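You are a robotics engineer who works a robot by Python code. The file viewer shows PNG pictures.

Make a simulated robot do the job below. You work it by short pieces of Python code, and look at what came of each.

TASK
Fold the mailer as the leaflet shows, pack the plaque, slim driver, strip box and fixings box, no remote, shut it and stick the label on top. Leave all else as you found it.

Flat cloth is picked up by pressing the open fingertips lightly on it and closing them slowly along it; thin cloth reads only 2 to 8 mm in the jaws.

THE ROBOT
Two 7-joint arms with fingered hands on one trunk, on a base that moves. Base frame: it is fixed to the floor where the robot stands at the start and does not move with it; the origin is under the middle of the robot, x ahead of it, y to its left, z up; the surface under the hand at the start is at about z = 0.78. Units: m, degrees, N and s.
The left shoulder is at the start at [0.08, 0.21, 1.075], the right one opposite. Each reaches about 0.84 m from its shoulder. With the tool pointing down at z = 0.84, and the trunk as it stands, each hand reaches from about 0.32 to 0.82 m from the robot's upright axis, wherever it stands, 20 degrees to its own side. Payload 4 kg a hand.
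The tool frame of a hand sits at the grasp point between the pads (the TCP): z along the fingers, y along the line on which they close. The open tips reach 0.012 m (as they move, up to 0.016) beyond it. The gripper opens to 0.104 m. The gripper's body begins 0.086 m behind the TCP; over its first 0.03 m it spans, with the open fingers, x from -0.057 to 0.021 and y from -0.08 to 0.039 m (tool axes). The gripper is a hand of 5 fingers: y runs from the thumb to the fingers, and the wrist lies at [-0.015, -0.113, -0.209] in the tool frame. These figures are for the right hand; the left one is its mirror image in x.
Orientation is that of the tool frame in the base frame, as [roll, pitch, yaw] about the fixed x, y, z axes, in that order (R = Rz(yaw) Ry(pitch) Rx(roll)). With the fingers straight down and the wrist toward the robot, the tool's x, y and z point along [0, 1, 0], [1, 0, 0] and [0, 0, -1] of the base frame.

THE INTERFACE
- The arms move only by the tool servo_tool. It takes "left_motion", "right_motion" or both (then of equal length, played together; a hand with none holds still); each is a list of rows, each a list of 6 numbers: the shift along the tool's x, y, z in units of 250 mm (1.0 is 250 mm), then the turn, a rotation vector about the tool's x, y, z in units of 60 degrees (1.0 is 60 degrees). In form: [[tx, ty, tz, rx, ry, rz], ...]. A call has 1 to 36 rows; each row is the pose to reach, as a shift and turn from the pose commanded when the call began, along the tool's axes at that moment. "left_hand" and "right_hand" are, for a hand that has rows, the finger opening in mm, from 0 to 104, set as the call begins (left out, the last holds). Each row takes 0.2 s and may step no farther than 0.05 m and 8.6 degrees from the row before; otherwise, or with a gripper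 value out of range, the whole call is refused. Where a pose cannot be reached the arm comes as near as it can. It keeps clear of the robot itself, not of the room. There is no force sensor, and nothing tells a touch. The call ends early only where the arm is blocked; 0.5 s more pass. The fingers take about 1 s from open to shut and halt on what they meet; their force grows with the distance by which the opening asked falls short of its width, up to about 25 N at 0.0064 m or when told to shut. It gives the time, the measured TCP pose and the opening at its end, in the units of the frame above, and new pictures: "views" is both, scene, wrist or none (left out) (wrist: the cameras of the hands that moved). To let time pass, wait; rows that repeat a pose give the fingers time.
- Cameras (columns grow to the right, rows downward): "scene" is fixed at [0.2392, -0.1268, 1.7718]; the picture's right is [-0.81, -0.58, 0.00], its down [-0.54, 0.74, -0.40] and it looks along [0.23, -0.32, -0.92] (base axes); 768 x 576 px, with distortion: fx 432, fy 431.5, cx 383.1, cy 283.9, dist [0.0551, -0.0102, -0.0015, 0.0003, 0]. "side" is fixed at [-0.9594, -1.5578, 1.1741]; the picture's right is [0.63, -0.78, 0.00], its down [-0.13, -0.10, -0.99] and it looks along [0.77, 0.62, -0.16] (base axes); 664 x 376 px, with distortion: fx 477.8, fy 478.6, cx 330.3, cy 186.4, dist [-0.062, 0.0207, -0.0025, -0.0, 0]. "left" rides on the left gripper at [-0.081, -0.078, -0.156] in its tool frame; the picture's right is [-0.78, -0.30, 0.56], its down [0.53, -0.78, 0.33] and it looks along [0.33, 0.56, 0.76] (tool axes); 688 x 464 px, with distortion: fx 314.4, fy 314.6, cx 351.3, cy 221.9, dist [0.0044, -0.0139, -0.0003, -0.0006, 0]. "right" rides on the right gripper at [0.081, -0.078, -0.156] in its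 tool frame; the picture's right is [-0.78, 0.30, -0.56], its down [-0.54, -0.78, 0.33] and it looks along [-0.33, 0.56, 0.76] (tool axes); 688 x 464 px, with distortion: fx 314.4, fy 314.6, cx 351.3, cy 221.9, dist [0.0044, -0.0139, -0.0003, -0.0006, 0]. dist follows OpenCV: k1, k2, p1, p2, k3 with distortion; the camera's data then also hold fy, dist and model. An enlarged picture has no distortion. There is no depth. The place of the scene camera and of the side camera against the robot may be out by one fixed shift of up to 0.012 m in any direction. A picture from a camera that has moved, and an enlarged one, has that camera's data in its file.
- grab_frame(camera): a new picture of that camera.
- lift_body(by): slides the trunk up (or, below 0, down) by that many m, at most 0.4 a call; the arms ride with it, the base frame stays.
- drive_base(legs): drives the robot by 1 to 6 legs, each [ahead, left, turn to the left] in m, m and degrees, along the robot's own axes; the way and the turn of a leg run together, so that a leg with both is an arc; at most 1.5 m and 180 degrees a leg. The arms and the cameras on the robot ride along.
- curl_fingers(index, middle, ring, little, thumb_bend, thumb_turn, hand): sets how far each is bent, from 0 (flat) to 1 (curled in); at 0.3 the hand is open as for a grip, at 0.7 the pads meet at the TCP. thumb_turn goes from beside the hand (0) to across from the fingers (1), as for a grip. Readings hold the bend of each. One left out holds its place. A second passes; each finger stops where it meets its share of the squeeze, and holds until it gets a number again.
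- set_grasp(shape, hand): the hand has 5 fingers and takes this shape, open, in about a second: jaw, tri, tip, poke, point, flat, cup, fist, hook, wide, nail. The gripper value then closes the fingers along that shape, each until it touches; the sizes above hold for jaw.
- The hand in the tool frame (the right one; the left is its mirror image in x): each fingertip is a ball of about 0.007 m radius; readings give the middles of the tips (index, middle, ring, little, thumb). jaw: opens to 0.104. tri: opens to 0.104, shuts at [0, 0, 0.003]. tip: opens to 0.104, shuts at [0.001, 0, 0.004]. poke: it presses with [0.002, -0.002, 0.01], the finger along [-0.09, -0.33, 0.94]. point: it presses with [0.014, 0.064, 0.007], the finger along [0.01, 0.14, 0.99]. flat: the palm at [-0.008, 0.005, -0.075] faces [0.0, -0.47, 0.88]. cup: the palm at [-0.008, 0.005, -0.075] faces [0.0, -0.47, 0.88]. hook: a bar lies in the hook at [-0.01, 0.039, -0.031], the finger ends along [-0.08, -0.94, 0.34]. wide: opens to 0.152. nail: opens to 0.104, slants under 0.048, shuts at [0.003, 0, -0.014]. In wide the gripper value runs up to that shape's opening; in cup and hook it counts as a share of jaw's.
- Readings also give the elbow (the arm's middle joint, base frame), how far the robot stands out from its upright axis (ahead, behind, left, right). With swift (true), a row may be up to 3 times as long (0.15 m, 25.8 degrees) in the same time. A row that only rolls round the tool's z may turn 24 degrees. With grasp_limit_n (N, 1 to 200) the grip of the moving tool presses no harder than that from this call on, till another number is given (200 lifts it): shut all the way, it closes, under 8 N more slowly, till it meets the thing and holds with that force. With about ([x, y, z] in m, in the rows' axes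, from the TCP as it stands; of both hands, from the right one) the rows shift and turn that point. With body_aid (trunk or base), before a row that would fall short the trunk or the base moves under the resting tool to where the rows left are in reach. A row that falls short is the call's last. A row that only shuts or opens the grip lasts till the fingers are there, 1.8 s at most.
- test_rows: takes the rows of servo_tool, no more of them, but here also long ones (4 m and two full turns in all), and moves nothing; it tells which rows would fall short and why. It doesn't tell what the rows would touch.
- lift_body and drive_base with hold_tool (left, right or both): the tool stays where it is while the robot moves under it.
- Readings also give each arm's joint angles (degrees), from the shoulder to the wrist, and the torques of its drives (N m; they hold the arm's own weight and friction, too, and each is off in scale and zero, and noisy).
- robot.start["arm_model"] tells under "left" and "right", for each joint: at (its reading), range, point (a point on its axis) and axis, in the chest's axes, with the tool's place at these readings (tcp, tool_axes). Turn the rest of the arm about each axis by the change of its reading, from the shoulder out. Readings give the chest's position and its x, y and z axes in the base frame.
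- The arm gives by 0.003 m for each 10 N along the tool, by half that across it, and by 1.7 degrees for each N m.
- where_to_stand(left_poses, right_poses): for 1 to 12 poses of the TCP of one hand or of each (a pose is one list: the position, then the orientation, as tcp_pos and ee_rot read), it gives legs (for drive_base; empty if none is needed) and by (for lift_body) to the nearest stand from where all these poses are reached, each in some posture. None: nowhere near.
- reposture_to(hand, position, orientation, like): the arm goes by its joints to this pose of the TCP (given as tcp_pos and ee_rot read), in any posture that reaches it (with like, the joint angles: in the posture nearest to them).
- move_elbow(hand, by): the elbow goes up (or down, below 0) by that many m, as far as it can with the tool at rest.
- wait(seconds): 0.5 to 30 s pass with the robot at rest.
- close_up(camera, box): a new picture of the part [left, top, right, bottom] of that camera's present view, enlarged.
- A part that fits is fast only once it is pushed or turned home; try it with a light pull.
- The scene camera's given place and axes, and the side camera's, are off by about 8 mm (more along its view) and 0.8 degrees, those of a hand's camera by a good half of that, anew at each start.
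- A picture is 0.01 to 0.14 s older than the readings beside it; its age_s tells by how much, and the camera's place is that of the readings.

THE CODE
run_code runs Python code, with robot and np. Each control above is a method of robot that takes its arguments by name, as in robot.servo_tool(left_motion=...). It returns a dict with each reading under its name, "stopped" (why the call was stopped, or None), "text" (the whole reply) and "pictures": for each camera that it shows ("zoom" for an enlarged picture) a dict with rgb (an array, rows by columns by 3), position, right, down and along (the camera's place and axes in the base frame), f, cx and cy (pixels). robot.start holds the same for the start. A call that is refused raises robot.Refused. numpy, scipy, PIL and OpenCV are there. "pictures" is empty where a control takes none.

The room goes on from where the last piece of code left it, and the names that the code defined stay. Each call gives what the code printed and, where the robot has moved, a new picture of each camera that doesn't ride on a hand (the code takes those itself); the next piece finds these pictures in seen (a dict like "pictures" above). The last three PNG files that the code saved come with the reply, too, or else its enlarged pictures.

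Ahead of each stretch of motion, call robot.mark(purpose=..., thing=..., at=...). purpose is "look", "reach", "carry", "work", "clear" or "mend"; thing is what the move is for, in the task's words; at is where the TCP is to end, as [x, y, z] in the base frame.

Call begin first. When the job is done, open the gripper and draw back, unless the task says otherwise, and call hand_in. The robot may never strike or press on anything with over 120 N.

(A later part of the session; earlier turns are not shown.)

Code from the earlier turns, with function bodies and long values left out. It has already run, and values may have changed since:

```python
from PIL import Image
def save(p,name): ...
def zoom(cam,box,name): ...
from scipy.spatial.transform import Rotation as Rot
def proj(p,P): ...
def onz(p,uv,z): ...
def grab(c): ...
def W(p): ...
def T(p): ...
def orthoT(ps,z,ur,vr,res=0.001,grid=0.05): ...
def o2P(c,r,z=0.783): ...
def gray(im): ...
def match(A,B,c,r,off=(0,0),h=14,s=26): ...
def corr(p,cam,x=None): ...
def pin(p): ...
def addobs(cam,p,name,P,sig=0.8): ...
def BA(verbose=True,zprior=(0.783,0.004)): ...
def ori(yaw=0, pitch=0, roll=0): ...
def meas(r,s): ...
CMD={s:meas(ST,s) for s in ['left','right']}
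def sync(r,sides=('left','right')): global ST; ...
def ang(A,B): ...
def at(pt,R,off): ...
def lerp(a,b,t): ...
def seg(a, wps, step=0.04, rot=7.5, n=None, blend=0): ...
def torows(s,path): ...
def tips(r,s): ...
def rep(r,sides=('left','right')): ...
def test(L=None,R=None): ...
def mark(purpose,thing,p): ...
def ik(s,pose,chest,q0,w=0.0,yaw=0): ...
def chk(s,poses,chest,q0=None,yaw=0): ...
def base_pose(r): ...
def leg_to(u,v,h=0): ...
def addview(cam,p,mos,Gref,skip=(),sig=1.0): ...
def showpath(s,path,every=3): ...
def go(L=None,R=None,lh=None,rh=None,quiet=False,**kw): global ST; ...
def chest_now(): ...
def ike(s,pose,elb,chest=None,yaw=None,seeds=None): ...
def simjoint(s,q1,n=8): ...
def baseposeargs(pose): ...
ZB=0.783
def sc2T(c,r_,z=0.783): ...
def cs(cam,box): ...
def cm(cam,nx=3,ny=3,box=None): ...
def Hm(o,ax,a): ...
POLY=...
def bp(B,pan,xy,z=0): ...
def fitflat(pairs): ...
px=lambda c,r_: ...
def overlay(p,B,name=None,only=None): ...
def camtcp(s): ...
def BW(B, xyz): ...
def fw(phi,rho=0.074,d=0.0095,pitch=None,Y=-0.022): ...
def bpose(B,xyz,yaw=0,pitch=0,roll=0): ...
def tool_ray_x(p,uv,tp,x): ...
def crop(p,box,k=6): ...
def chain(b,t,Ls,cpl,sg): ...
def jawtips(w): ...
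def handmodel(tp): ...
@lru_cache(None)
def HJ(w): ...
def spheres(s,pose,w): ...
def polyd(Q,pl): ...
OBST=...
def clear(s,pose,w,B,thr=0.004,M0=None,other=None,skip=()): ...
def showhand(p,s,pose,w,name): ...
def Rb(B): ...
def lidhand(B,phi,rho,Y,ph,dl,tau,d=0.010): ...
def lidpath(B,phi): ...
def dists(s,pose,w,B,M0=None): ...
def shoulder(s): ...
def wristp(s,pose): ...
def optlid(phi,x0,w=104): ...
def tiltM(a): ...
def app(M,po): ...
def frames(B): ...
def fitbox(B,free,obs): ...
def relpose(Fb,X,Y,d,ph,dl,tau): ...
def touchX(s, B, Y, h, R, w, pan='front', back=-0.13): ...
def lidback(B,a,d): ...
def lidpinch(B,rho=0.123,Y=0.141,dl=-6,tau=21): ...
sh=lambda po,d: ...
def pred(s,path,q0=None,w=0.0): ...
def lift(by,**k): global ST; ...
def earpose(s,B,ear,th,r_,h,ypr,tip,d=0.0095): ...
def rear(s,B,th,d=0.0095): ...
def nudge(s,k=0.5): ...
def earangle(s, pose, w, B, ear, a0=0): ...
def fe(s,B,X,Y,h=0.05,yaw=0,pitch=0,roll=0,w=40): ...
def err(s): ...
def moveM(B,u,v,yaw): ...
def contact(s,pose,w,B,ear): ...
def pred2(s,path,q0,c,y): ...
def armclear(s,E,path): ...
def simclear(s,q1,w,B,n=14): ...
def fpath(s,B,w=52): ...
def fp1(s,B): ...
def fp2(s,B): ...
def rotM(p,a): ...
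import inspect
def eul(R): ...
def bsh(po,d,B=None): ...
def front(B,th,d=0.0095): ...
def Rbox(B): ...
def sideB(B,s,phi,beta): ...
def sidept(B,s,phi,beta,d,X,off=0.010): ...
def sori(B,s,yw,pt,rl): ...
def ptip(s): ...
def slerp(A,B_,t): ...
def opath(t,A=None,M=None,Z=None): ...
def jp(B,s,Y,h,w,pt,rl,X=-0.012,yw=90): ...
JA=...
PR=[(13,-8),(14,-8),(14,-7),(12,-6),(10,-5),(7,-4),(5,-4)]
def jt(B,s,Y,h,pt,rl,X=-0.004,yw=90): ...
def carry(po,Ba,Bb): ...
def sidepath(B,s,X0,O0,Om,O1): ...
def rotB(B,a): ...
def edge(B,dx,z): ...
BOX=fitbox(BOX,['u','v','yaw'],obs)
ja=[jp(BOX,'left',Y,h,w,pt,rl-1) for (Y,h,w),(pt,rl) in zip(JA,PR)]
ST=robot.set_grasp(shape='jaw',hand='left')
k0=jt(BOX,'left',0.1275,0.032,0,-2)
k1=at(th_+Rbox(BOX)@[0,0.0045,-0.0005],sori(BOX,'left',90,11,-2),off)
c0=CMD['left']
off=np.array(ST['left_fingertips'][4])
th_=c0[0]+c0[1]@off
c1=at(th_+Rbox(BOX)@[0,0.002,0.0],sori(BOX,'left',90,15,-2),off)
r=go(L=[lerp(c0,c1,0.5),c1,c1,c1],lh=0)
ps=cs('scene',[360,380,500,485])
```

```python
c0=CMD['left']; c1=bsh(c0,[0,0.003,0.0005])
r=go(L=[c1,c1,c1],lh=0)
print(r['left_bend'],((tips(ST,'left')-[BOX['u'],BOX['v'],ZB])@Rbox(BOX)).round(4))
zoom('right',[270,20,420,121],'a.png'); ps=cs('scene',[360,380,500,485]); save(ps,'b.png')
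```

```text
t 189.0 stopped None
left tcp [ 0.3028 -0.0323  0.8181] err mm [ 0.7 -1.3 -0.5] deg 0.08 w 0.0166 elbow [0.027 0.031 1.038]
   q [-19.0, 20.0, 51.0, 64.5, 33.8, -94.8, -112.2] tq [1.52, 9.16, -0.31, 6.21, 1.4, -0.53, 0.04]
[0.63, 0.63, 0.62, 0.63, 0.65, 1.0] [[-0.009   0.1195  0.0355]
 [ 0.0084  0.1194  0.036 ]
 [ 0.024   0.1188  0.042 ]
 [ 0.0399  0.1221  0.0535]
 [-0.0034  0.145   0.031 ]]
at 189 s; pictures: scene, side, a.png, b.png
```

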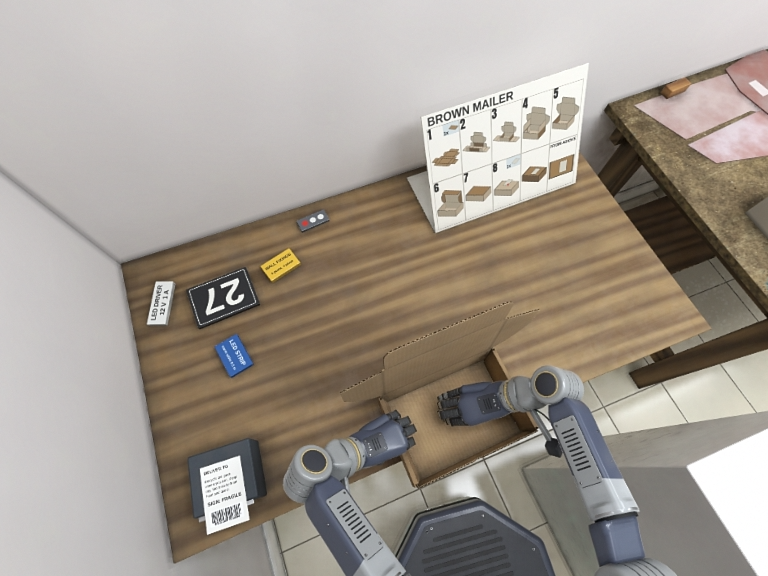

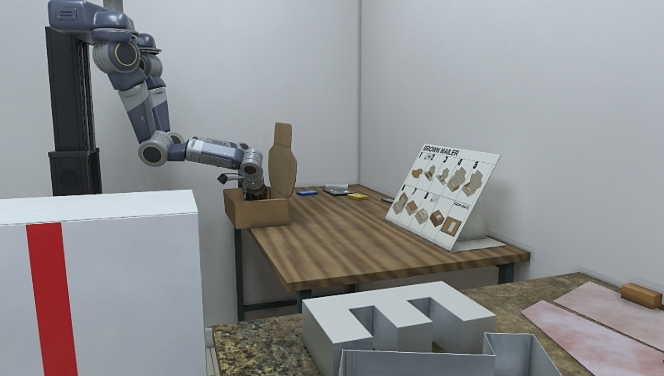

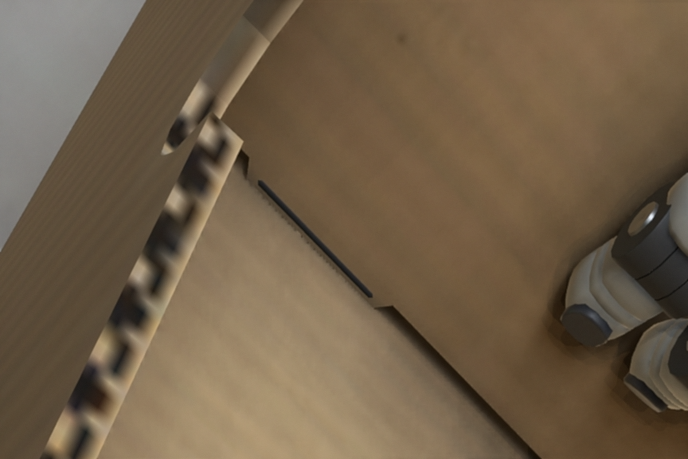

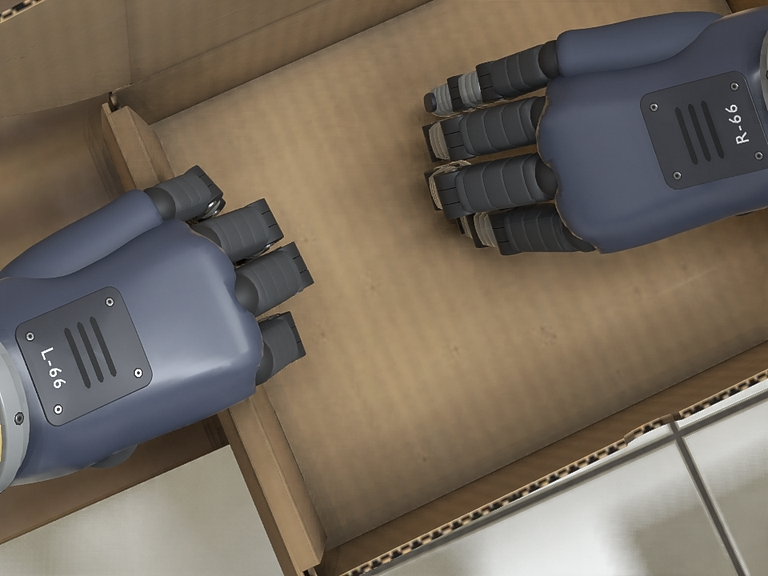

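```python
c0=CMD['left']; off=np.array(ST['left_fingertips'][4]); th_=c0[0]+c0[1]@off
c1=at(th_+Rbox(BOX)@[0,0.0,0.0005],sori(BOX,'left',90,21,-2),off)
print(clear('left',c1,10,sideB(BOX,'left',90,180),0.008,other=('right',CMD['right'],90)))
r=go(L=[lerp(c0,c1,0.5),c1,c1,c1],lh=0)
print(r['left_bend'],((tips(ST,'left')-[BOX['u'],BOX['v'],ZB])@Rbox(BOX)).round(4))
zoom('right',[270,20,420,121],'a.png'); ps=cs('scene',[360,380,500,485]); save(ps,'b.png')
```

```text
indexP/eFL:-2 indexM/eFL:-6 indexT/eFL:-5 middleM/eFL:8 middleP/eBL:2 middleM/eBL:-3 middleT/eBL:-4 ringP/eBL:-3 ringM/eBL:-8 ringT/eBL:-8 littleP/eBL:4 littleM/eBL:-3 littleT/eBL:-3 indexP/oL:-1 indexM/oL:3 indexT/oL:1 middleP/oL:6 middleT/oL:1 ringP/oL:2 ringM/oL:5 ringT/oL:0 littleP/oL:-4 littleM/oL:-9 littleT/oL:-5 thumbT/oL:5 indexP/sL:-9 indexM/sL:1 middleP/sL:-2 middleM/sL:6 ringP/sL:-6 ringM/sL:-1 littleP/sL:-7 littleM/sL:-8 indexP/iL:-9 indexM/iL:-7 indexT/iL:-7 middleP/iL:-3 middleM/iL:0 middleT/iL:-7 ringP/iL:-7 ringM/iL:-5 ringT/iL:-7 littleP/iL:1 littleM/iL:-4 littleT/iL:-4
t 190.3 stopped None
left tcp [ 0.304  -0.0302  0.8193] err mm [ 1.9  0.3 -0.6] deg 1.06 w 0.0148 elbow [0.033 0.034 1.036]
   q [-15.3, 21.3, 51.9, 60.5, 35.7, -97.4, -116.3] tq [1.16, 10.09, -0.33, 6.81, 2.52, -0.63, 0.14]
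[0.65, 0.64, 0.63, 0.63, 0.65, 1.0] [[-0.0088  0.1238  0.037 ]
 [ 0.0084  0.1232  0.0394]
 [ 0.0251  0.1238  0.044 ]
 [ 0.0406  0.126   0.0557]
 [-0.0028  0.1471  0.0318]]
at 190 s; pictures: scene, side, a.png, b.png
```

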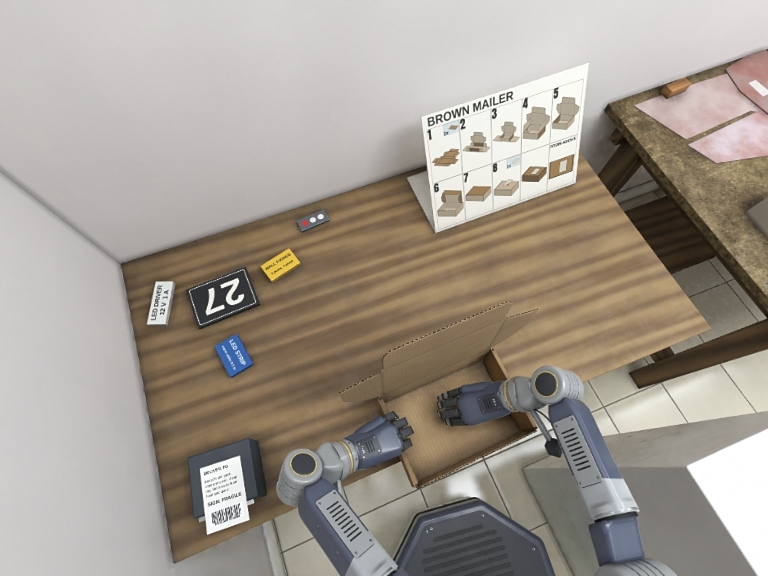

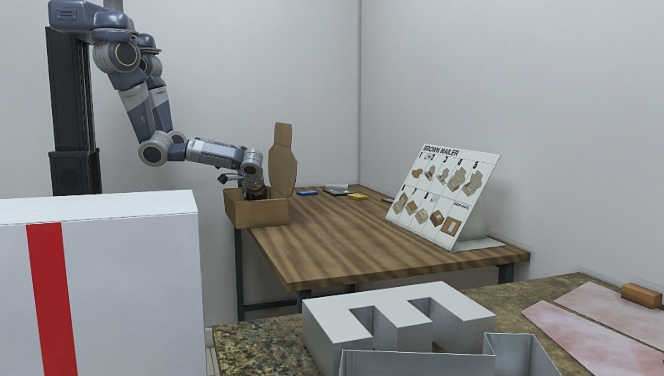

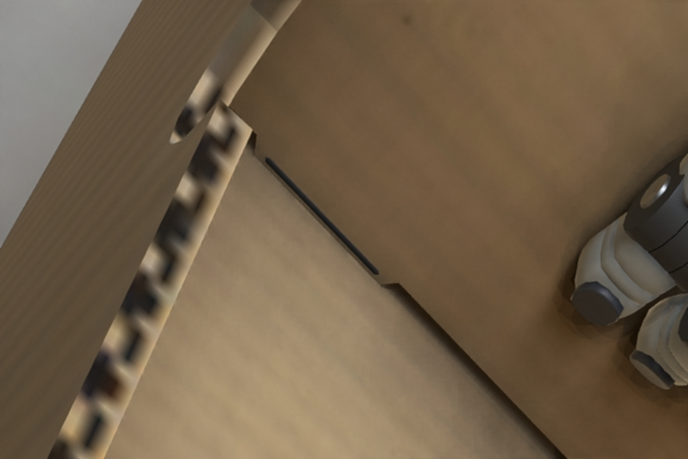

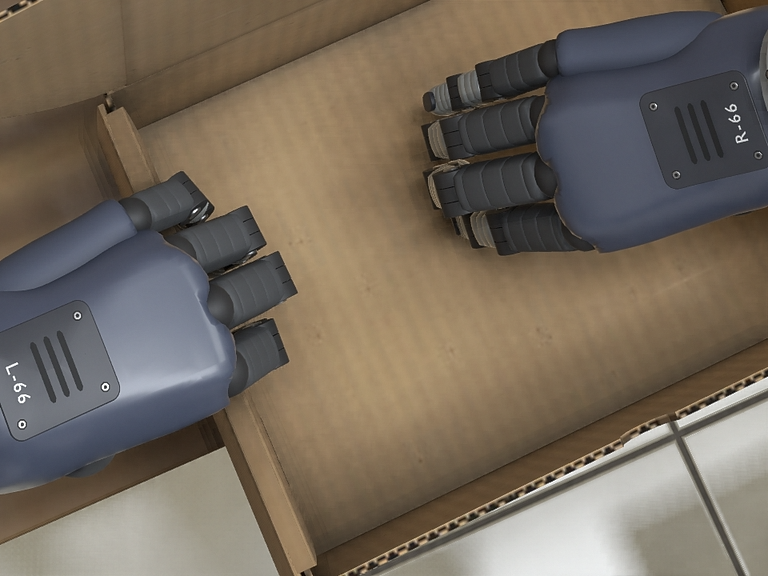

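```python
b=sideB(BOX,'left',90,180); b.update(eFL=90,eBL=90,front=89,back=88)
ps=cs('scene',[350,330,570,495]); overlay(ps,b,'a.png',only=['base','front','back','oL','oR','sR','sL']); save(ps,'b.png')
pr=grab('right'); save(pr,'c.png')
```

```text
at 190 s; pictures: a.png, b.png, c.png
```

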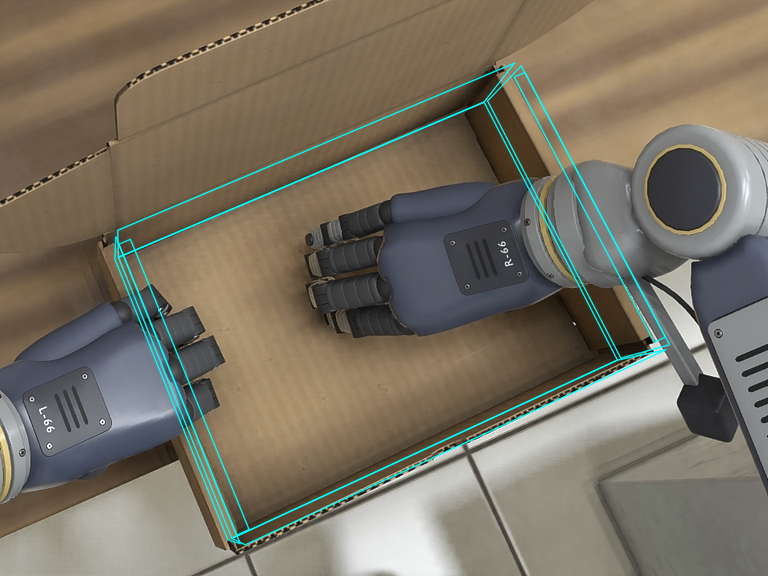

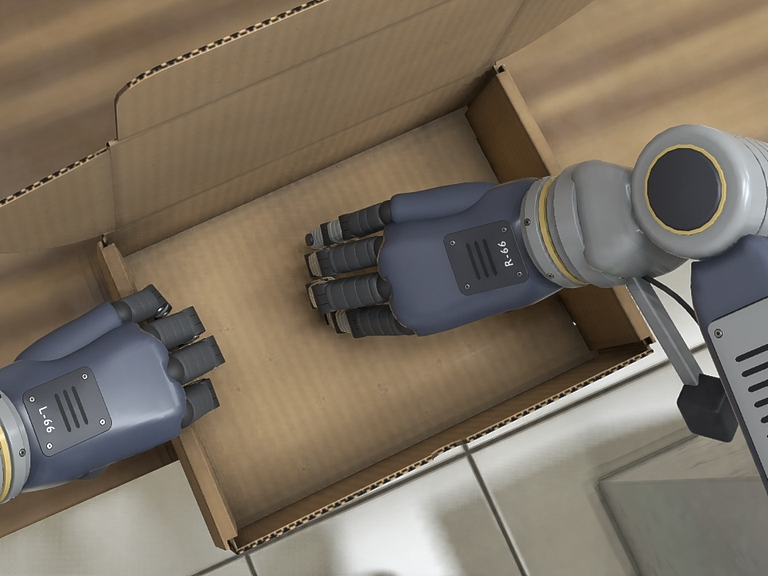

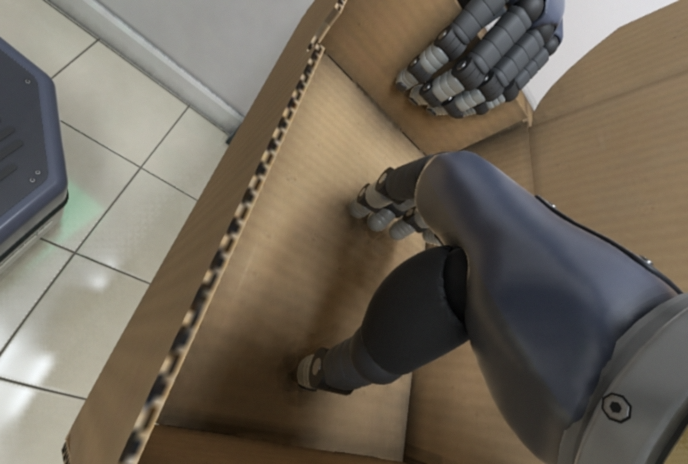

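```python
BOX['v']+=0.0075; BOX['u']-=0.001; BOX['yaw']+=0.4
k0=jt(BOX,'left',0.1290,0.022,1,-2,X=-0.006)
print(clear('left',k0,20,sideB(BOX,'left',90,177),0.004,skip=('eFL','eBL')))
mark('mend','mailer left inner panel',k0[0])
r=go(L=seg(CMD['left'],[k0],rot=7),lh=27,quiet=True)
off=np.array([-0.001,-0.0135,0.0018]); th_=k0[0]+k0[1]@off
k1=at(th_+Rbox(BOX)@[0,0.0005,0.001],sori(BOX,'left',90,10,-2),off)
r=go(L=[k0]+[lerp(k0,k1,t) for t in [0.25,0.5,0.75,1,1]],lh=0)
print(r['left_bend'],((tips(ST,'left')-[BOX['u'],BOX['v'],ZB])@Rbox(BOX)).round(4))
zoom('right',[290,20,440,121],'a.png'); ps=cs('scene',[360,380,500,485]); save(ps,'b.png')
```

```text
thumbT/oL:2 indexT/iL:1 middleT/iL:1 ringT/iL:2
t 193.6 stopped None
left tcp [ 0.3003 -0.0314  0.8067] err mm [ 2.   0.  -1.4] deg 0.72 w 0.0084 elbow [0.018 0.035 1.036]
   q [-20.9, 18.3, 48.2, 66.1, 31.5, -91.2, -109.6] tq [0.77, 11.08, -0.73, 6.57, 2.38, -0.07, 0.14]
[0.69, 0.68, 0.68, 0.68, 0.67, 1.0] [[-0.0098  0.1199  0.0216]
 [ 0.0076  0.118   0.0235]
 [ 0.0227  0.1187  0.0268]
 [ 0.0388  0.1196  0.0397]
 [-0.0042  0.1375  0.0211]]
at 194 s; pictures: scene, side, a.png, b.png
```

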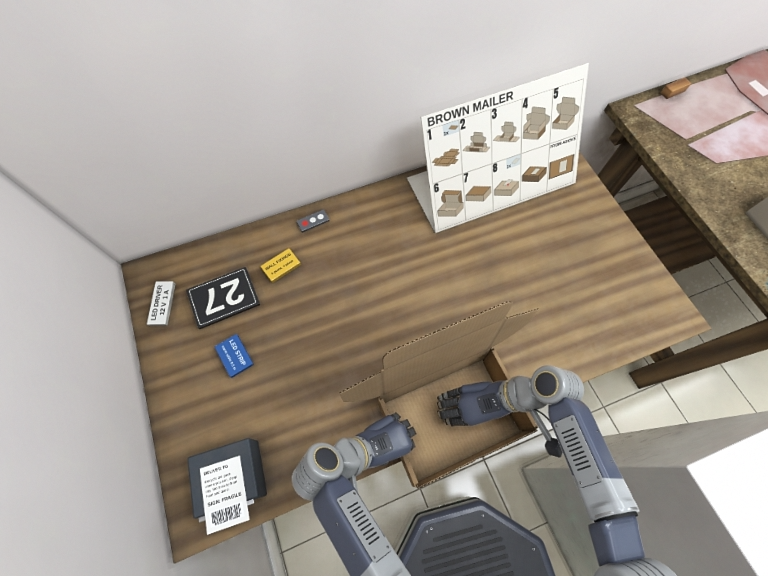

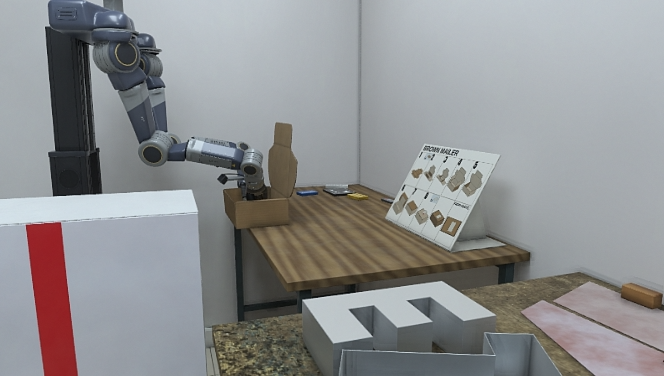

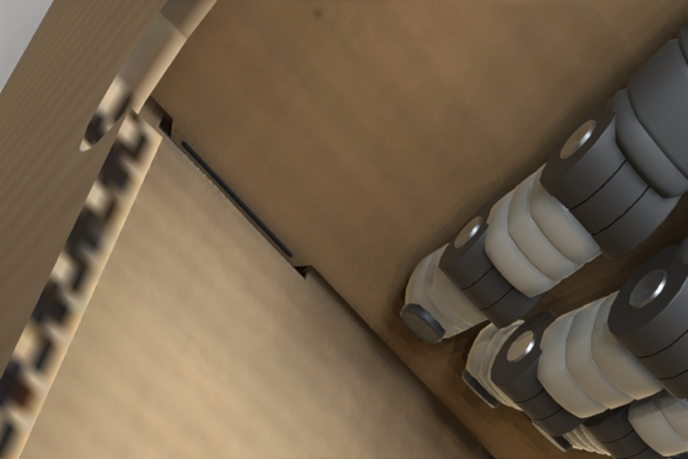

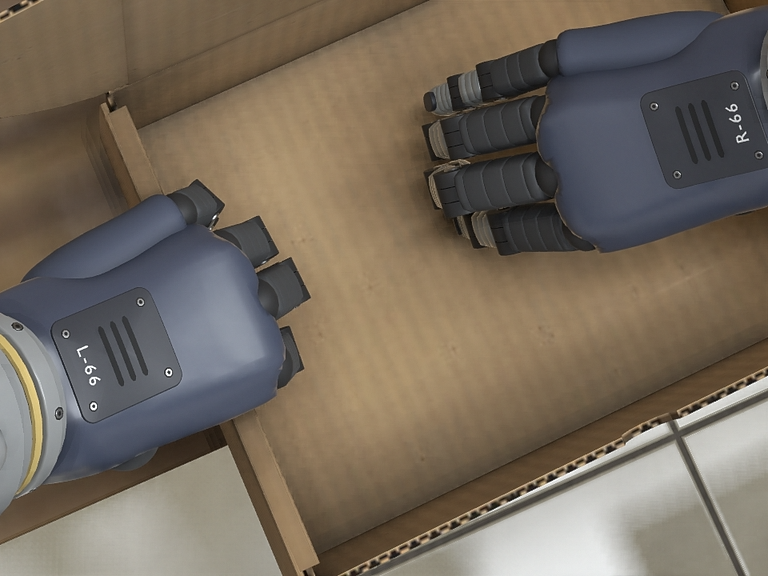

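```python
BOX=sideB(BOX,'left',90,180); BOX.update(eFL=90,eBL=90,front=89,back=88,lid=-1.5)
print(POLY['fL']); print(POLY['tuck']); print(POLY['lid']); print(POLY['front'])
ms=cm('scene',3,3,[130,190,350,390])
im=orthoT(ms,0.795,(0.54,0.96),(-0.10,0.46),0.0006); Image.fromarray(im).save('a.png'); print(im.shape)
pi=cs('side',[310,170,410,226]); save(pi,'b.png')
```

```text
[(0.177, 0.1225), (0.182, 0.1423), (0.1953, 0.1612), (0.2184, 0.1809), (0.2491, 0.2012), (0.31, 0.2012), (0.337, 0.1225)]
[(0.3443, -0.1178), (0.406, -0.1178), (0.4185, -0.1125), (0.424, -0.1), (0.424, 0.1), (0.4185, 0.1125), (0.406, 0.1178), (0.3443, 0.1178)]
[(0.1751, -0.1225), (0.3443, -0.1225), (0.3443, 0.1225), (0.1751, 0.1225)]
[(-0.0877, -0.131), (-0.1738, -0.131), (-0.1738, 0.131), (-0.0877, 0.131)]
(700, 934, 3)
at 194 s; pictures: a.png, b.png
```

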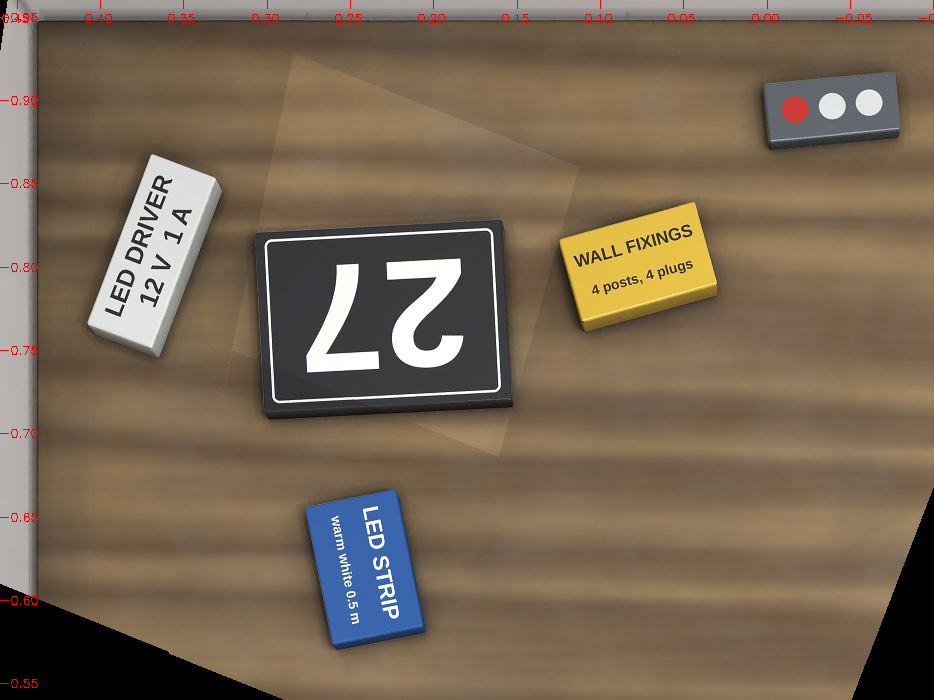

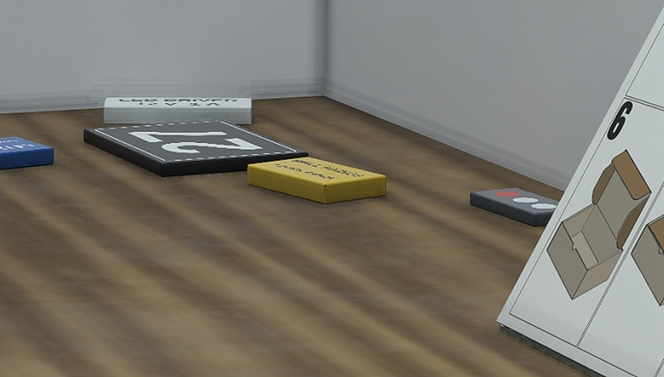

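```python
IT={'plaque':dict(c=(0.773,0.2307),yaw=3.0,lx=0.1075,ly=0.1485,t=0.0105),'fix':dict(c=(0.8033,0.0772),yaw=15,lx=0.0507,ly=0.0846,t=0.015),
    'strip':dict(c=(0.620,0.241),yaw=11.8,lx=0.084,ly=0.055,t=0.014),'driver':dict(c=(0.808,0.3676),yaw=-20.6,lx=0.108,ly=0.041,t=0.018)}
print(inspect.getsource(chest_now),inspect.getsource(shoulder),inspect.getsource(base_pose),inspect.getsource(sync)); print(chest_now(),base_pose(ST))
G={'plaque':(np.r_[IT['plaque']['c'],0.785],ori(3,0,0)),'fix':(np.r_[IT['fix']['c'],0.791],ori(15,0,0)),'strip':(np.r_[IT['strip']['c'],0.791],ori(-78.2,0,0)),'driver':(np.r_[IT['driver']['c'],0.793],ori(69.4,0,-15))}
for st,cz in [((0.075,-0.125,-16.4),1.15),((0.11,-0.115,-14),1.18)]:
    c0_=np.array([st[0],st[1],cz]); print(st)
    for k,po in G.items():
        q,e,pts=ik('left',po,c0_,np.array([10,40,0,50,0,-60,0.]),1.0,st[2]); print(k,round(e,1),q.round(0),'elbow',pts[3].round(2),'wrist',pts[5].round(3),'d %.3f'%np.linalg.norm(pts[5]-pts[1]))
print(clear('left',G['driver'],60,None,0.04))
```

```text
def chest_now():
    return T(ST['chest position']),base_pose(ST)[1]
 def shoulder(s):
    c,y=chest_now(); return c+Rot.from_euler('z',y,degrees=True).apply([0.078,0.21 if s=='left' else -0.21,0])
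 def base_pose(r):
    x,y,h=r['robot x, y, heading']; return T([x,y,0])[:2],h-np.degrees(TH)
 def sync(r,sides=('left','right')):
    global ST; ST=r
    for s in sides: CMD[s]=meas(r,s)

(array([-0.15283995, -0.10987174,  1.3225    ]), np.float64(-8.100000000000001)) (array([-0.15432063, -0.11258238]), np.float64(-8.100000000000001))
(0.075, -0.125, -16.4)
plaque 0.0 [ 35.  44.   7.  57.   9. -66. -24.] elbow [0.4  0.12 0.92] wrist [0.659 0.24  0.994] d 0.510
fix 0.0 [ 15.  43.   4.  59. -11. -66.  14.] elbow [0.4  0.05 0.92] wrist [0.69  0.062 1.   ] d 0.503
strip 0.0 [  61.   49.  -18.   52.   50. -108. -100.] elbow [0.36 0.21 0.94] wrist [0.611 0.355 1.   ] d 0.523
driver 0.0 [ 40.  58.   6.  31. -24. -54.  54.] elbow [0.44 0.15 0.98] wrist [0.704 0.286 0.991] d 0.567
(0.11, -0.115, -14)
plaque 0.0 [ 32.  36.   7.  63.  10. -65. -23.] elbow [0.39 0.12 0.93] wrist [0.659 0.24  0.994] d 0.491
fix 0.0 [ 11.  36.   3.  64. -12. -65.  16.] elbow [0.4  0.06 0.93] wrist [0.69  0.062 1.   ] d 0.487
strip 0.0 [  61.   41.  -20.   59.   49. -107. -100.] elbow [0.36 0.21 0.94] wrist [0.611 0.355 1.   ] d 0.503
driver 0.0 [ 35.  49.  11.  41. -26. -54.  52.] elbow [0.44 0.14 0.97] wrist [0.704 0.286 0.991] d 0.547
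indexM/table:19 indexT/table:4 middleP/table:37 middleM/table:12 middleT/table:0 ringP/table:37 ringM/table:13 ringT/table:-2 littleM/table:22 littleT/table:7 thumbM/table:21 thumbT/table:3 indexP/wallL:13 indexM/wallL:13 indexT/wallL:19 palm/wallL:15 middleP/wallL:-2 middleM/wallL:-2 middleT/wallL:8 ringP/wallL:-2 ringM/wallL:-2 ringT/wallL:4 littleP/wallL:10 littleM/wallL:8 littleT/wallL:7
at 194 s; pictures: none, as the robot has not moved
```

```python
c0=CMD['left']; ctr=np.array([0,0,0.003]); c1=at(c0[0]+c0[1]@ctr+[0,0,-0.001],sori(BOX,'left',90,3,-2),ctr)
Rr=sori(BOX,'right',90,0,-8)
for X in np.arange(0.0,0.06,0.0005):
    po=(BW(BOX,[X,-0.045,0.022]),Rr); n,D=dists('right',po,90,BOX)
    if D['back'].min()<0.001: break
print(X,n[D['back'].argmin()],clear('right',po,90,BOX,0.012,other=('left',c1,9)))
up=(CMD['right'][0]+[0,0,0.016],CMD['right'][1])
mark('carry','mailer (onto the table)',np.array([0.565,-0.09,0.806]))
r=go([lerp(c0,c1,0.5),c1,c1],[up,lerp(up,po,0.6),po])
leg=leg_to(0.10,-0.12,-15); print(leg)
b0=base_pose(ST)
ST=robot.drive_base(legs=[leg]); print(ST['stopped'],base_pose(ST)); sync(ST); rep(ST)
ps=cs('scene',[290,200,570,410]); save(ps,'a.png')
```

```text
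0.0415 littleT indexT/base:11 thumbT/base:12 littleP/back:4 littleM/back:2 littleT/back:1 littleP/lid:5 littleM/lid:7 palm/lid:7
t 194.7 stopped None
left tcp [ 0.3003 -0.0315  0.8077] err mm [2.  0.3 0.6] deg 0.21 w 0.0082 elbow [0.011 0.034 1.031]
   q [-24.4, 17.0, 46.1, 70.2, 27.7, -88.6, -103.5] tq [0.82, 8.11, -0.9, 5.24, 0.67, -0.14, -0.06]
right tcp [ 0.3461 -0.2051  0.806 ] err mm [-2.6  0.5  1. ] deg 0.33 w 0.0889 elbow [ 0.043 -0.249  1.073]
   q [-30.8, 36.7, 48.0, 47.3, 11.4, -79.8, -113.7] tq [0.94, 10.86, -1.17, 4.57, 0.95, 0.05, -0.08]
[0.25073527686339425, 0.043610498967480905, -6.899999999999999]
None (array([ 0.10404943, -0.11724289]), np.float64(-15.300000000000004))
t 197.4 stopped None
left tcp [ 0.5649 -0.099   0.8082] err mm [0. 0. 0.] deg 0.0 w 0.0077 elbow [0.285 0.002 1.033]
   q [-24.3, 17.2, 46.0, 70.2, 27.6, -88.7, -103.5] tq [-0.08, 7.4, -0.92, 5.62, 0.96, -0.26, -0.02]
right tcp [ 0.5883 -0.276   0.8062] err mm [0. 0. 0.] deg 0.0 w 0.0889 elbow [ 0.283 -0.284  1.074]
   q [-30.8, 36.7, 48.0, 47.2, 11.4, -79.8, -113.7] tq [0.48, 10.67, -0.94, 4.7, 0.99, -0.1, -0.06]
at 197 s; pictures: scene, side, a.png
```

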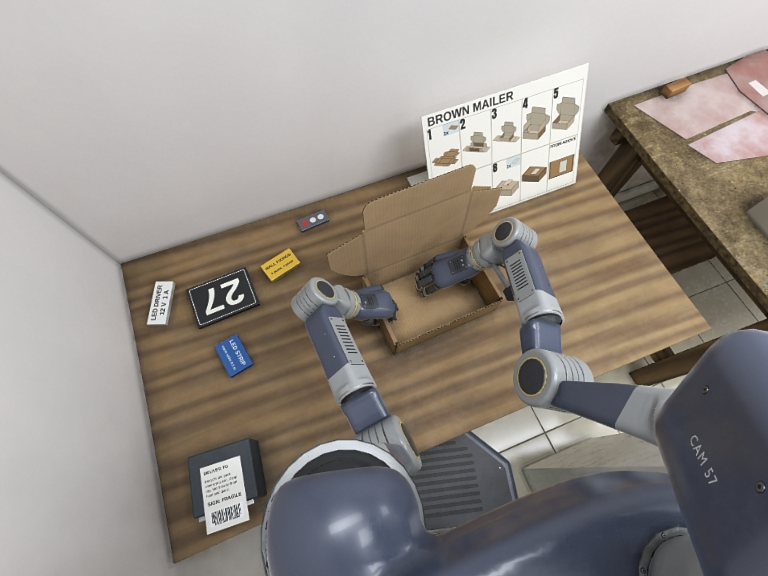

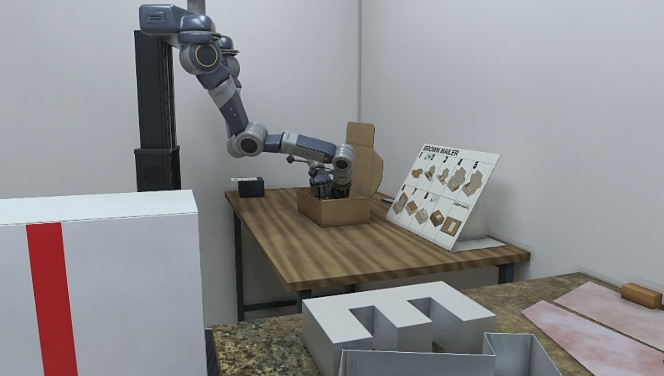

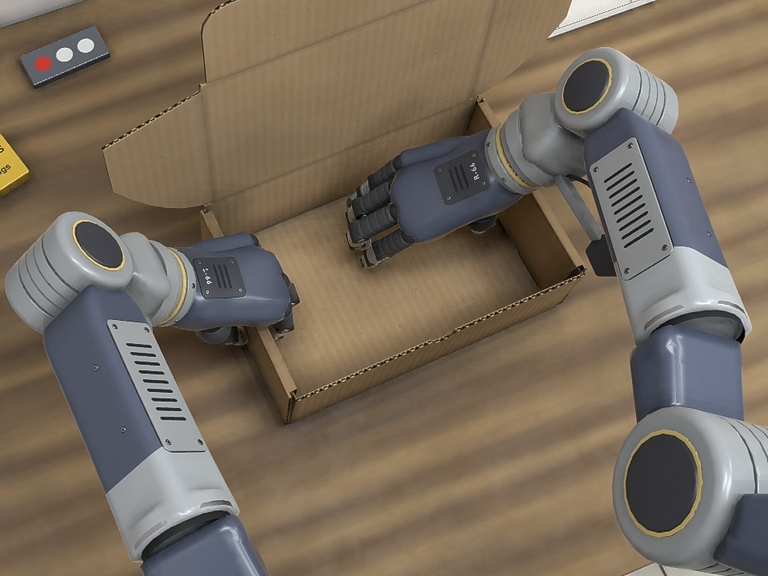

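```python
B=dict(BOX); B.update(u=0.56,v=-0.228,yaw=0)
obs=[(ps,(291,399),'front',(-0.1738,0.131)),(ps,(583,268),'front',(-0.1738,-0.131)),(ps,(103,149),'fL',(0.31,0.2012)),(ps,(201,84),'lid',(0.3443,0.1225)),(ps,(205,207),'back',(0.1751,0.131)),(ps,(479,96),'back',(0.1751,-0.131))]
BOX=fitbox(B,['u','v','yaw','lid','front'],obs)
overlay(ps,BOX,'a.png'); pd=cs('side',[270,110,430,240]); overlay(pd,BOX,'b.png')
pl=cs('scene',[400,50,620,240]); save(pl,'c.png')
for uv in [(100,560),(690,390)]: pass
```

```text
{'u': 0.5778, 'v': -0.2309, 'yaw': 2.2479, 'lid': -3.2148, 'front': 90.8882} res mm [ 2.2 -2.9  0.1  0.5 -0.9 -0.2 -1.3  1.3 -0.4 -0.1  1.2 -0.1]
at 197 s; pictures: a.png, b.png, c.png
```

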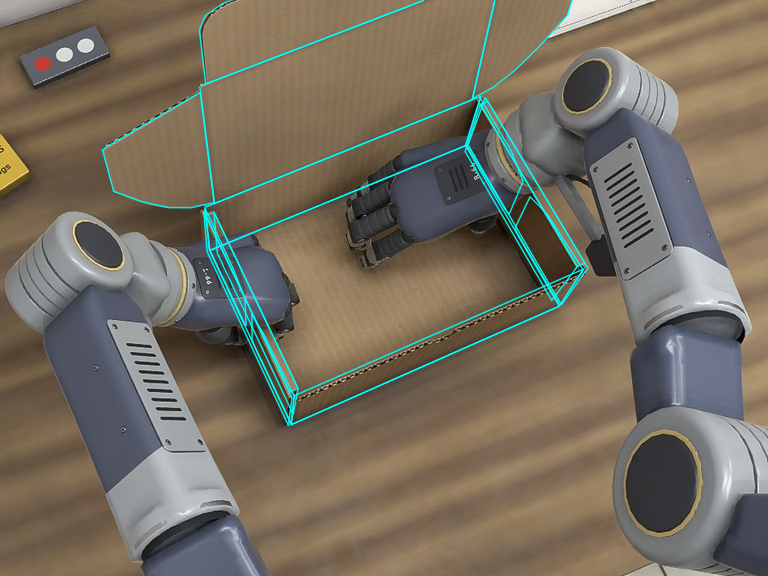

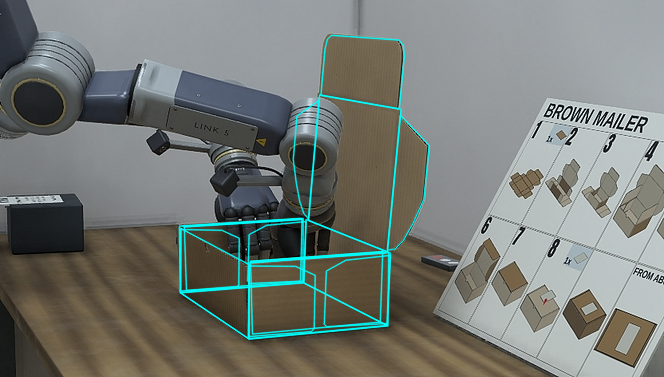

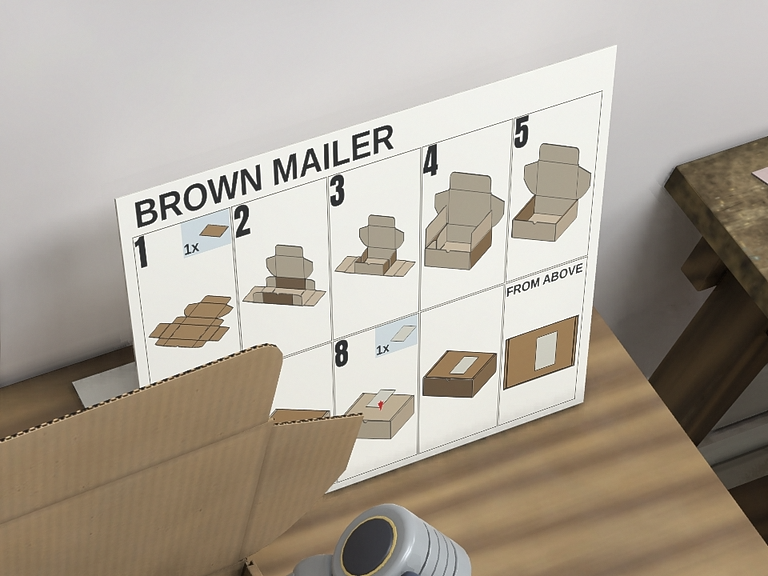

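```python
BOX['front']=89.5; BOX['yaw']=2.3
OBST['leaflet']=((0.745,-0.75,0.78),(0.96,-0.31,0.86)); OBST['leaflet2']=((0.785,-0.75,0.86),(0.96,-0.31,0.95)); OBST['leaflet3']=((0.825,-0.75,0.95),(0.96,-0.31,1.15))
PK=bpose(BOX,[-0.03,-0.29,0.235],10,5,40)
c=CMD['right']
pR=seg(c,[(c[0]+[-0.02,-0.005,0.11],c[1]),PK],step=0.045,blend=0.035)
c=CMD['left']; PG=(np.r_[IT['plaque']['c'],0.935],ori(3,0,0))
pL=[c]+seg(c,[(c[0]+[0,0.002,0.095],c[1]),(np.array([0.57,0.07,0.935]),slerp(c[1],PG[1],0.4)),PG],step=0.045,blend=0.04)
print([clear('right',po,90,BOX,0.01) for po in pR]); print([clear('left',po,45,BOX,0.01) for po in pL[3:]])
E,Q=pred('left',pL); print(Q.round(0)[[0,5,10,-1]],E[-1].round(2),armclear('left',E,pL)); E,Q=pred('right',pR); print(Q.round(0)[[0,5,-1]],E[-1].round(2),armclear('right',E,pR))
test(pL,pR)
```

```text
['', '', '', '', '', '', '', '', '', '', '', '', '']
['', '', '', '', '', '', '', '', '', '', '', '', '']
[[ -24.   17.   46.   70.   27.  -89. -104.    0.]
 [ -19.   14.   55.   97.   29. -103.  -84.    0.]
 [  -3.   27.   59.   90.   14.  -93.  -72.    0.]
 [  10.   47.   56.   63.  -13.  -65.  -45.    0.]] [0.45 0.03 1.11] {'crate': np.float64(0.454), 'wallL': np.float64(0.158), 'holder': np.float64(0.216), 'table': np.float64(0.184)}
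[[ -34.   35.   48.   58.   12.  -88. -110.    0.]
 [ -22.   43.   56.   68.   11. -108.  -90.    0.]
 [   4.   57.   66.   54.    2. -112.  -57.    0.]] [ 0.37 -0.41  1.15] {'crate': np.float64(0.233), 'wallL': np.float64(0.65), 'holder': np.float64(0.488), 'table': np.float64(0.226)}
every row is in reach
left fingertips at the last pose, as now bent (base frame): [[0.784, -0.23, 0.932], [0.791, -0.213, 0.933], [0.798, -0.198, 0.936], [0.805, -0.185, 0.948], [0.77, -0.215, 0.935]]
right fingertips at the last pose, as now bent (base frame): [[0.246, -0.751, 1.023], [0.243, -0.764, 1.013], [0.239, -0.778, 1.004], [0.231, -0.8, 1.008], [0.146, -0.72, 1.011]]
at 197 s; pictures: scene, side
```

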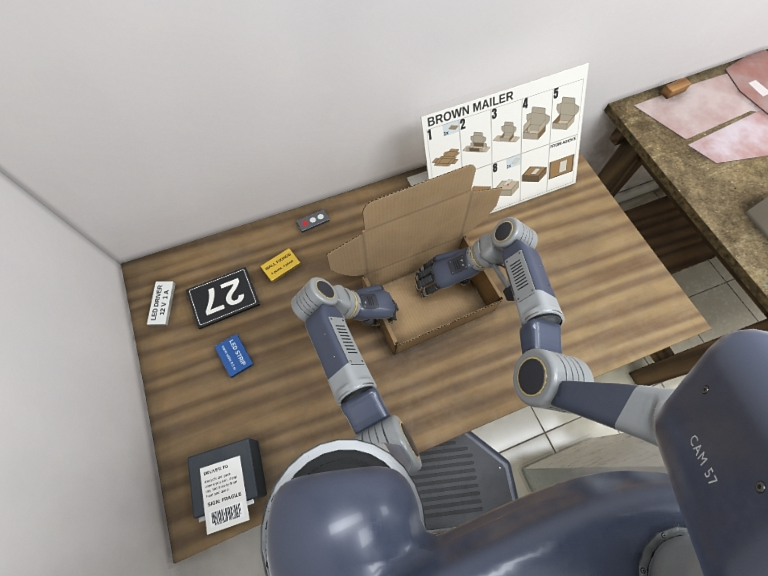

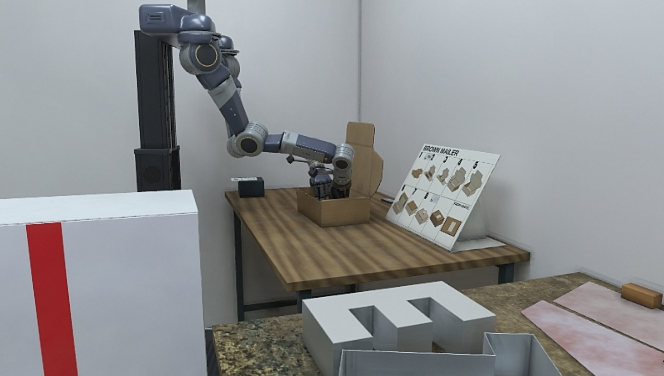

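```python
mark('reach','plaque',np.r_[IT['plaque']['c'],0.789])
r=go(pL,pR,lh=45)
if not r['short']:
    ST=robot.set_grasp(shape='wide',hand='left'); print(ST['left_fingertips'],ST['left_grip_width'])
    r=lift(-0.105)
ps=cs('scene',[310,200,530,365]); overlay(ps,BOX,'a.png'); save(ps,'b.png'); pl=grab('left'); save(pl,'c.png')
```

```text
t 201.1 stopped None
left tcp [0.7744 0.2326 0.9361] err mm [1.4 1.9 1.1] deg 0.32 w 0.0448 elbow [0.444 0.026 1.113]
   q [10.8, 47.2, 55.6, 63.2, -12.2, -65.6, -44.8] tq [-0.04, 12.31, -2.72, 5.12, 0.52, 0.62, -0.11]
right tcp [ 0.5582 -0.5201  1.0168] err mm [-1.3  1.7 -1.2] deg 0.21 w 0.0889 elbow [ 0.363 -0.407  1.154]
   q [3.6, 57.1, 65.9, 55.6, 2.1, -112.5, -57.7] tq [0.99, 13.27, -2.29, 3.16, 1.1, -0.18, -0.18]
[[-0.0064, 0.0819, -0.0135], [0.0113, 0.0818, -0.0108], [0.0285, 0.0778, -0.0131], [0.0452, 0.0747, -0.0349], [0.0, -0.0818, -0.0139]] 0.1509
t 203.9 stopped None
left tcp [0.7738 0.2322 0.8297] err mm [ 0.8  1.5 -0.3] deg 0.37 w 0.1518 elbow [0.449 0.023 1.007]
   q [10.4, 47.7, 56.6, 63.2, -12.8, -65.5, -45.4] tq [0.6, 12.11, -2.72, 4.58, 0.54, 0.65, -0.07]
right tcp [ 0.5588 -0.5211  0.9125] err mm [-0.7  0.7 -0.5] deg 0.21 w 0.0889 elbow [ 0.367 -0.407  1.049]
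   q [3.6, 57.3, 66.1, 55.6, 1.9, -112.5, -57.7] tq [1.42, 12.75, -2.18, 2.87, 1.1, -0.1, -0.21]
at 204 s; pictures: scene, side, a.png, b.png, c.png
```

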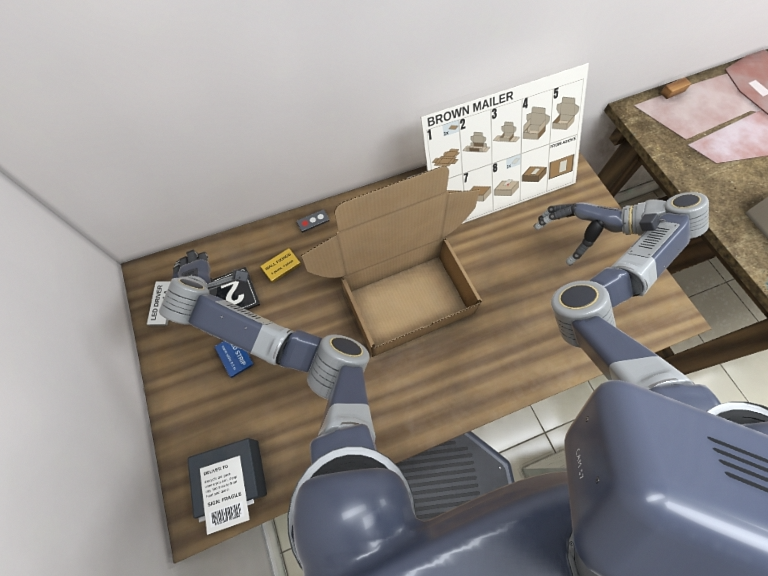

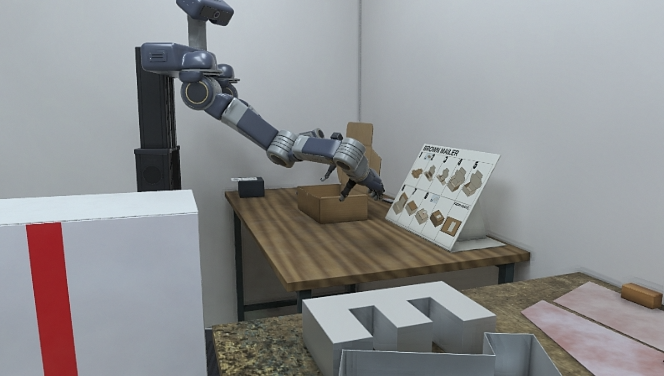

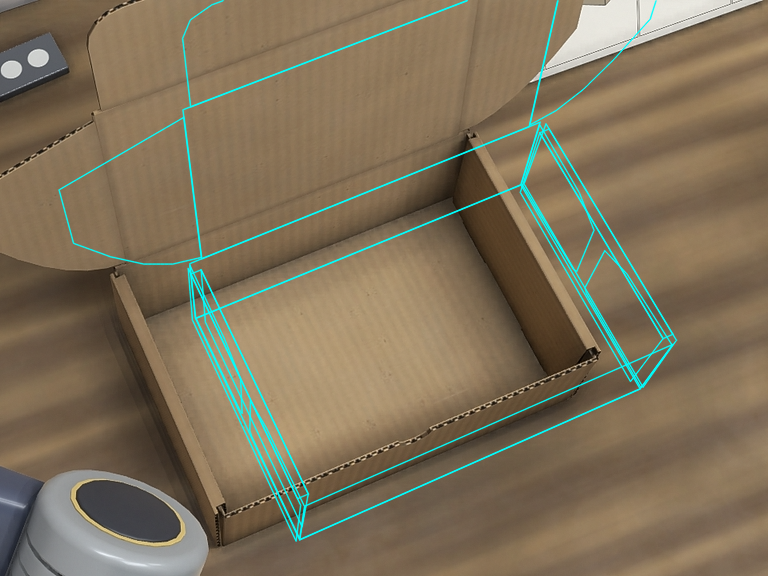

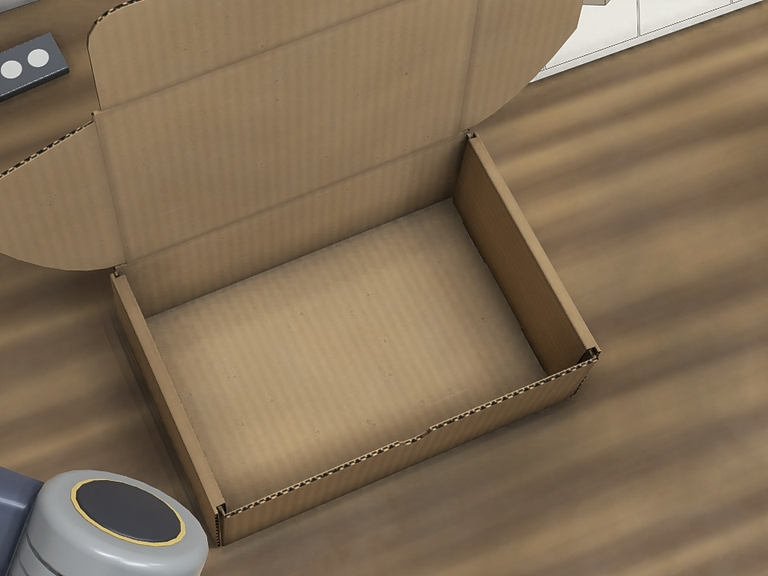

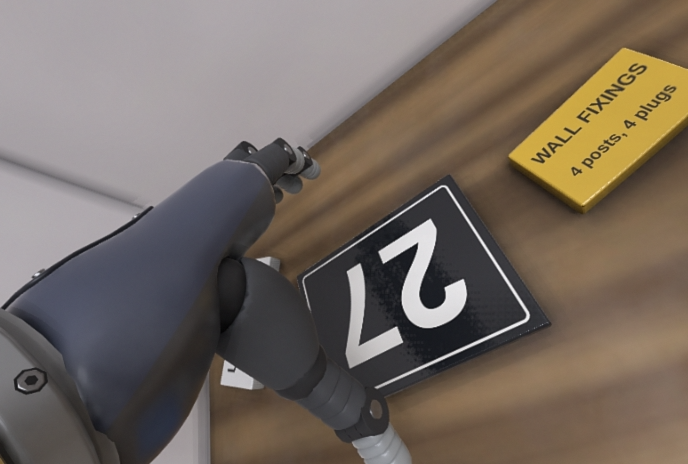

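```python
B=dict(BOX); B.update(v=-0.18)
obs=[(ps,(223,513),'front',(-0.1738,0.131)),(ps,(597,353),'front',(-0.1738,-0.131)),(ps,(94,114),'lid',(0.3443,0.1225)),(ps,(116,270),'back',(0.1751,0.131)),(ps,(471,133),'back',(0.1751,-0.131)),(ps,(146,317),'base',(0.0862,0.1247)),(ps,(452,198),'base',(0.0862,-0.1247))]
BOX=fitbox(B,['u','v','yaw','lid','front','back'],obs)
def itcorn(k):
    I=IT[k]; R=Rot.from_euler('z',I['yaw'],degrees=True).as_matrix()
    return np.array([np.r_[I['c'],0.78+I['t']]+R@[a*I['lx']/2,b*I['ly']/2,0] for a,b in [(1,1),(1,-1),(-1,-1),(-1,1)]])
print(proj(pl,W(itcorn('plaque'))).round(0),proj(pl,W(itcorn('fix'))).round(0))
for uv,z in [((449,174),0.7905),((550,323),0.7905),((297,278),0.7905),((509,154),0.795),((624,48),0.795),((581,206),0.795)]: print(T(onz(pl,uv,z)).round(4))
print(itcorn('plaque').round(4),itcorn('fix').round(4))
```

```text
{'u': 0.59, 'v': -0.1837, 'yaw': 1.6648, 'lid': -4.6006, 'front': 90.3718, 'back': 88.4267} res mm [-0.3 -0.5  0.2  0.5  0.8 -0.3  0.3  0.1  1.2 -1.  -6.9  3.8 -0.7 -0.2]
[[296. 276.]
 [446. 176.]
 [541. 319.]
 [327. 414.]] [[501. 158.]
 [615.  52.]
 [711.  87.]
 [571. 207.]]
[0.8302 0.1568 0.7905]
[0.7202 0.151  0.7905]
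[0.8208 0.307  0.7905]
[0.8164 0.1198 0.795 ]
[0.838  0.0385 0.795 ]
[0.7662 0.1076 0.795 ]
[[0.8228 0.3077 0.7905]
 [0.8306 0.1594 0.7905]
 [0.7232 0.1537 0.7905]
 [0.7154 0.302  0.7905]] [[0.8168 0.1246 0.795 ]
 [0.8387 0.0429 0.795 ]
 [0.7898 0.0298 0.795 ]
 [0.7679 0.1115 0.795 ]]
at 204 s; pictures: none, as the robot has not moved
```

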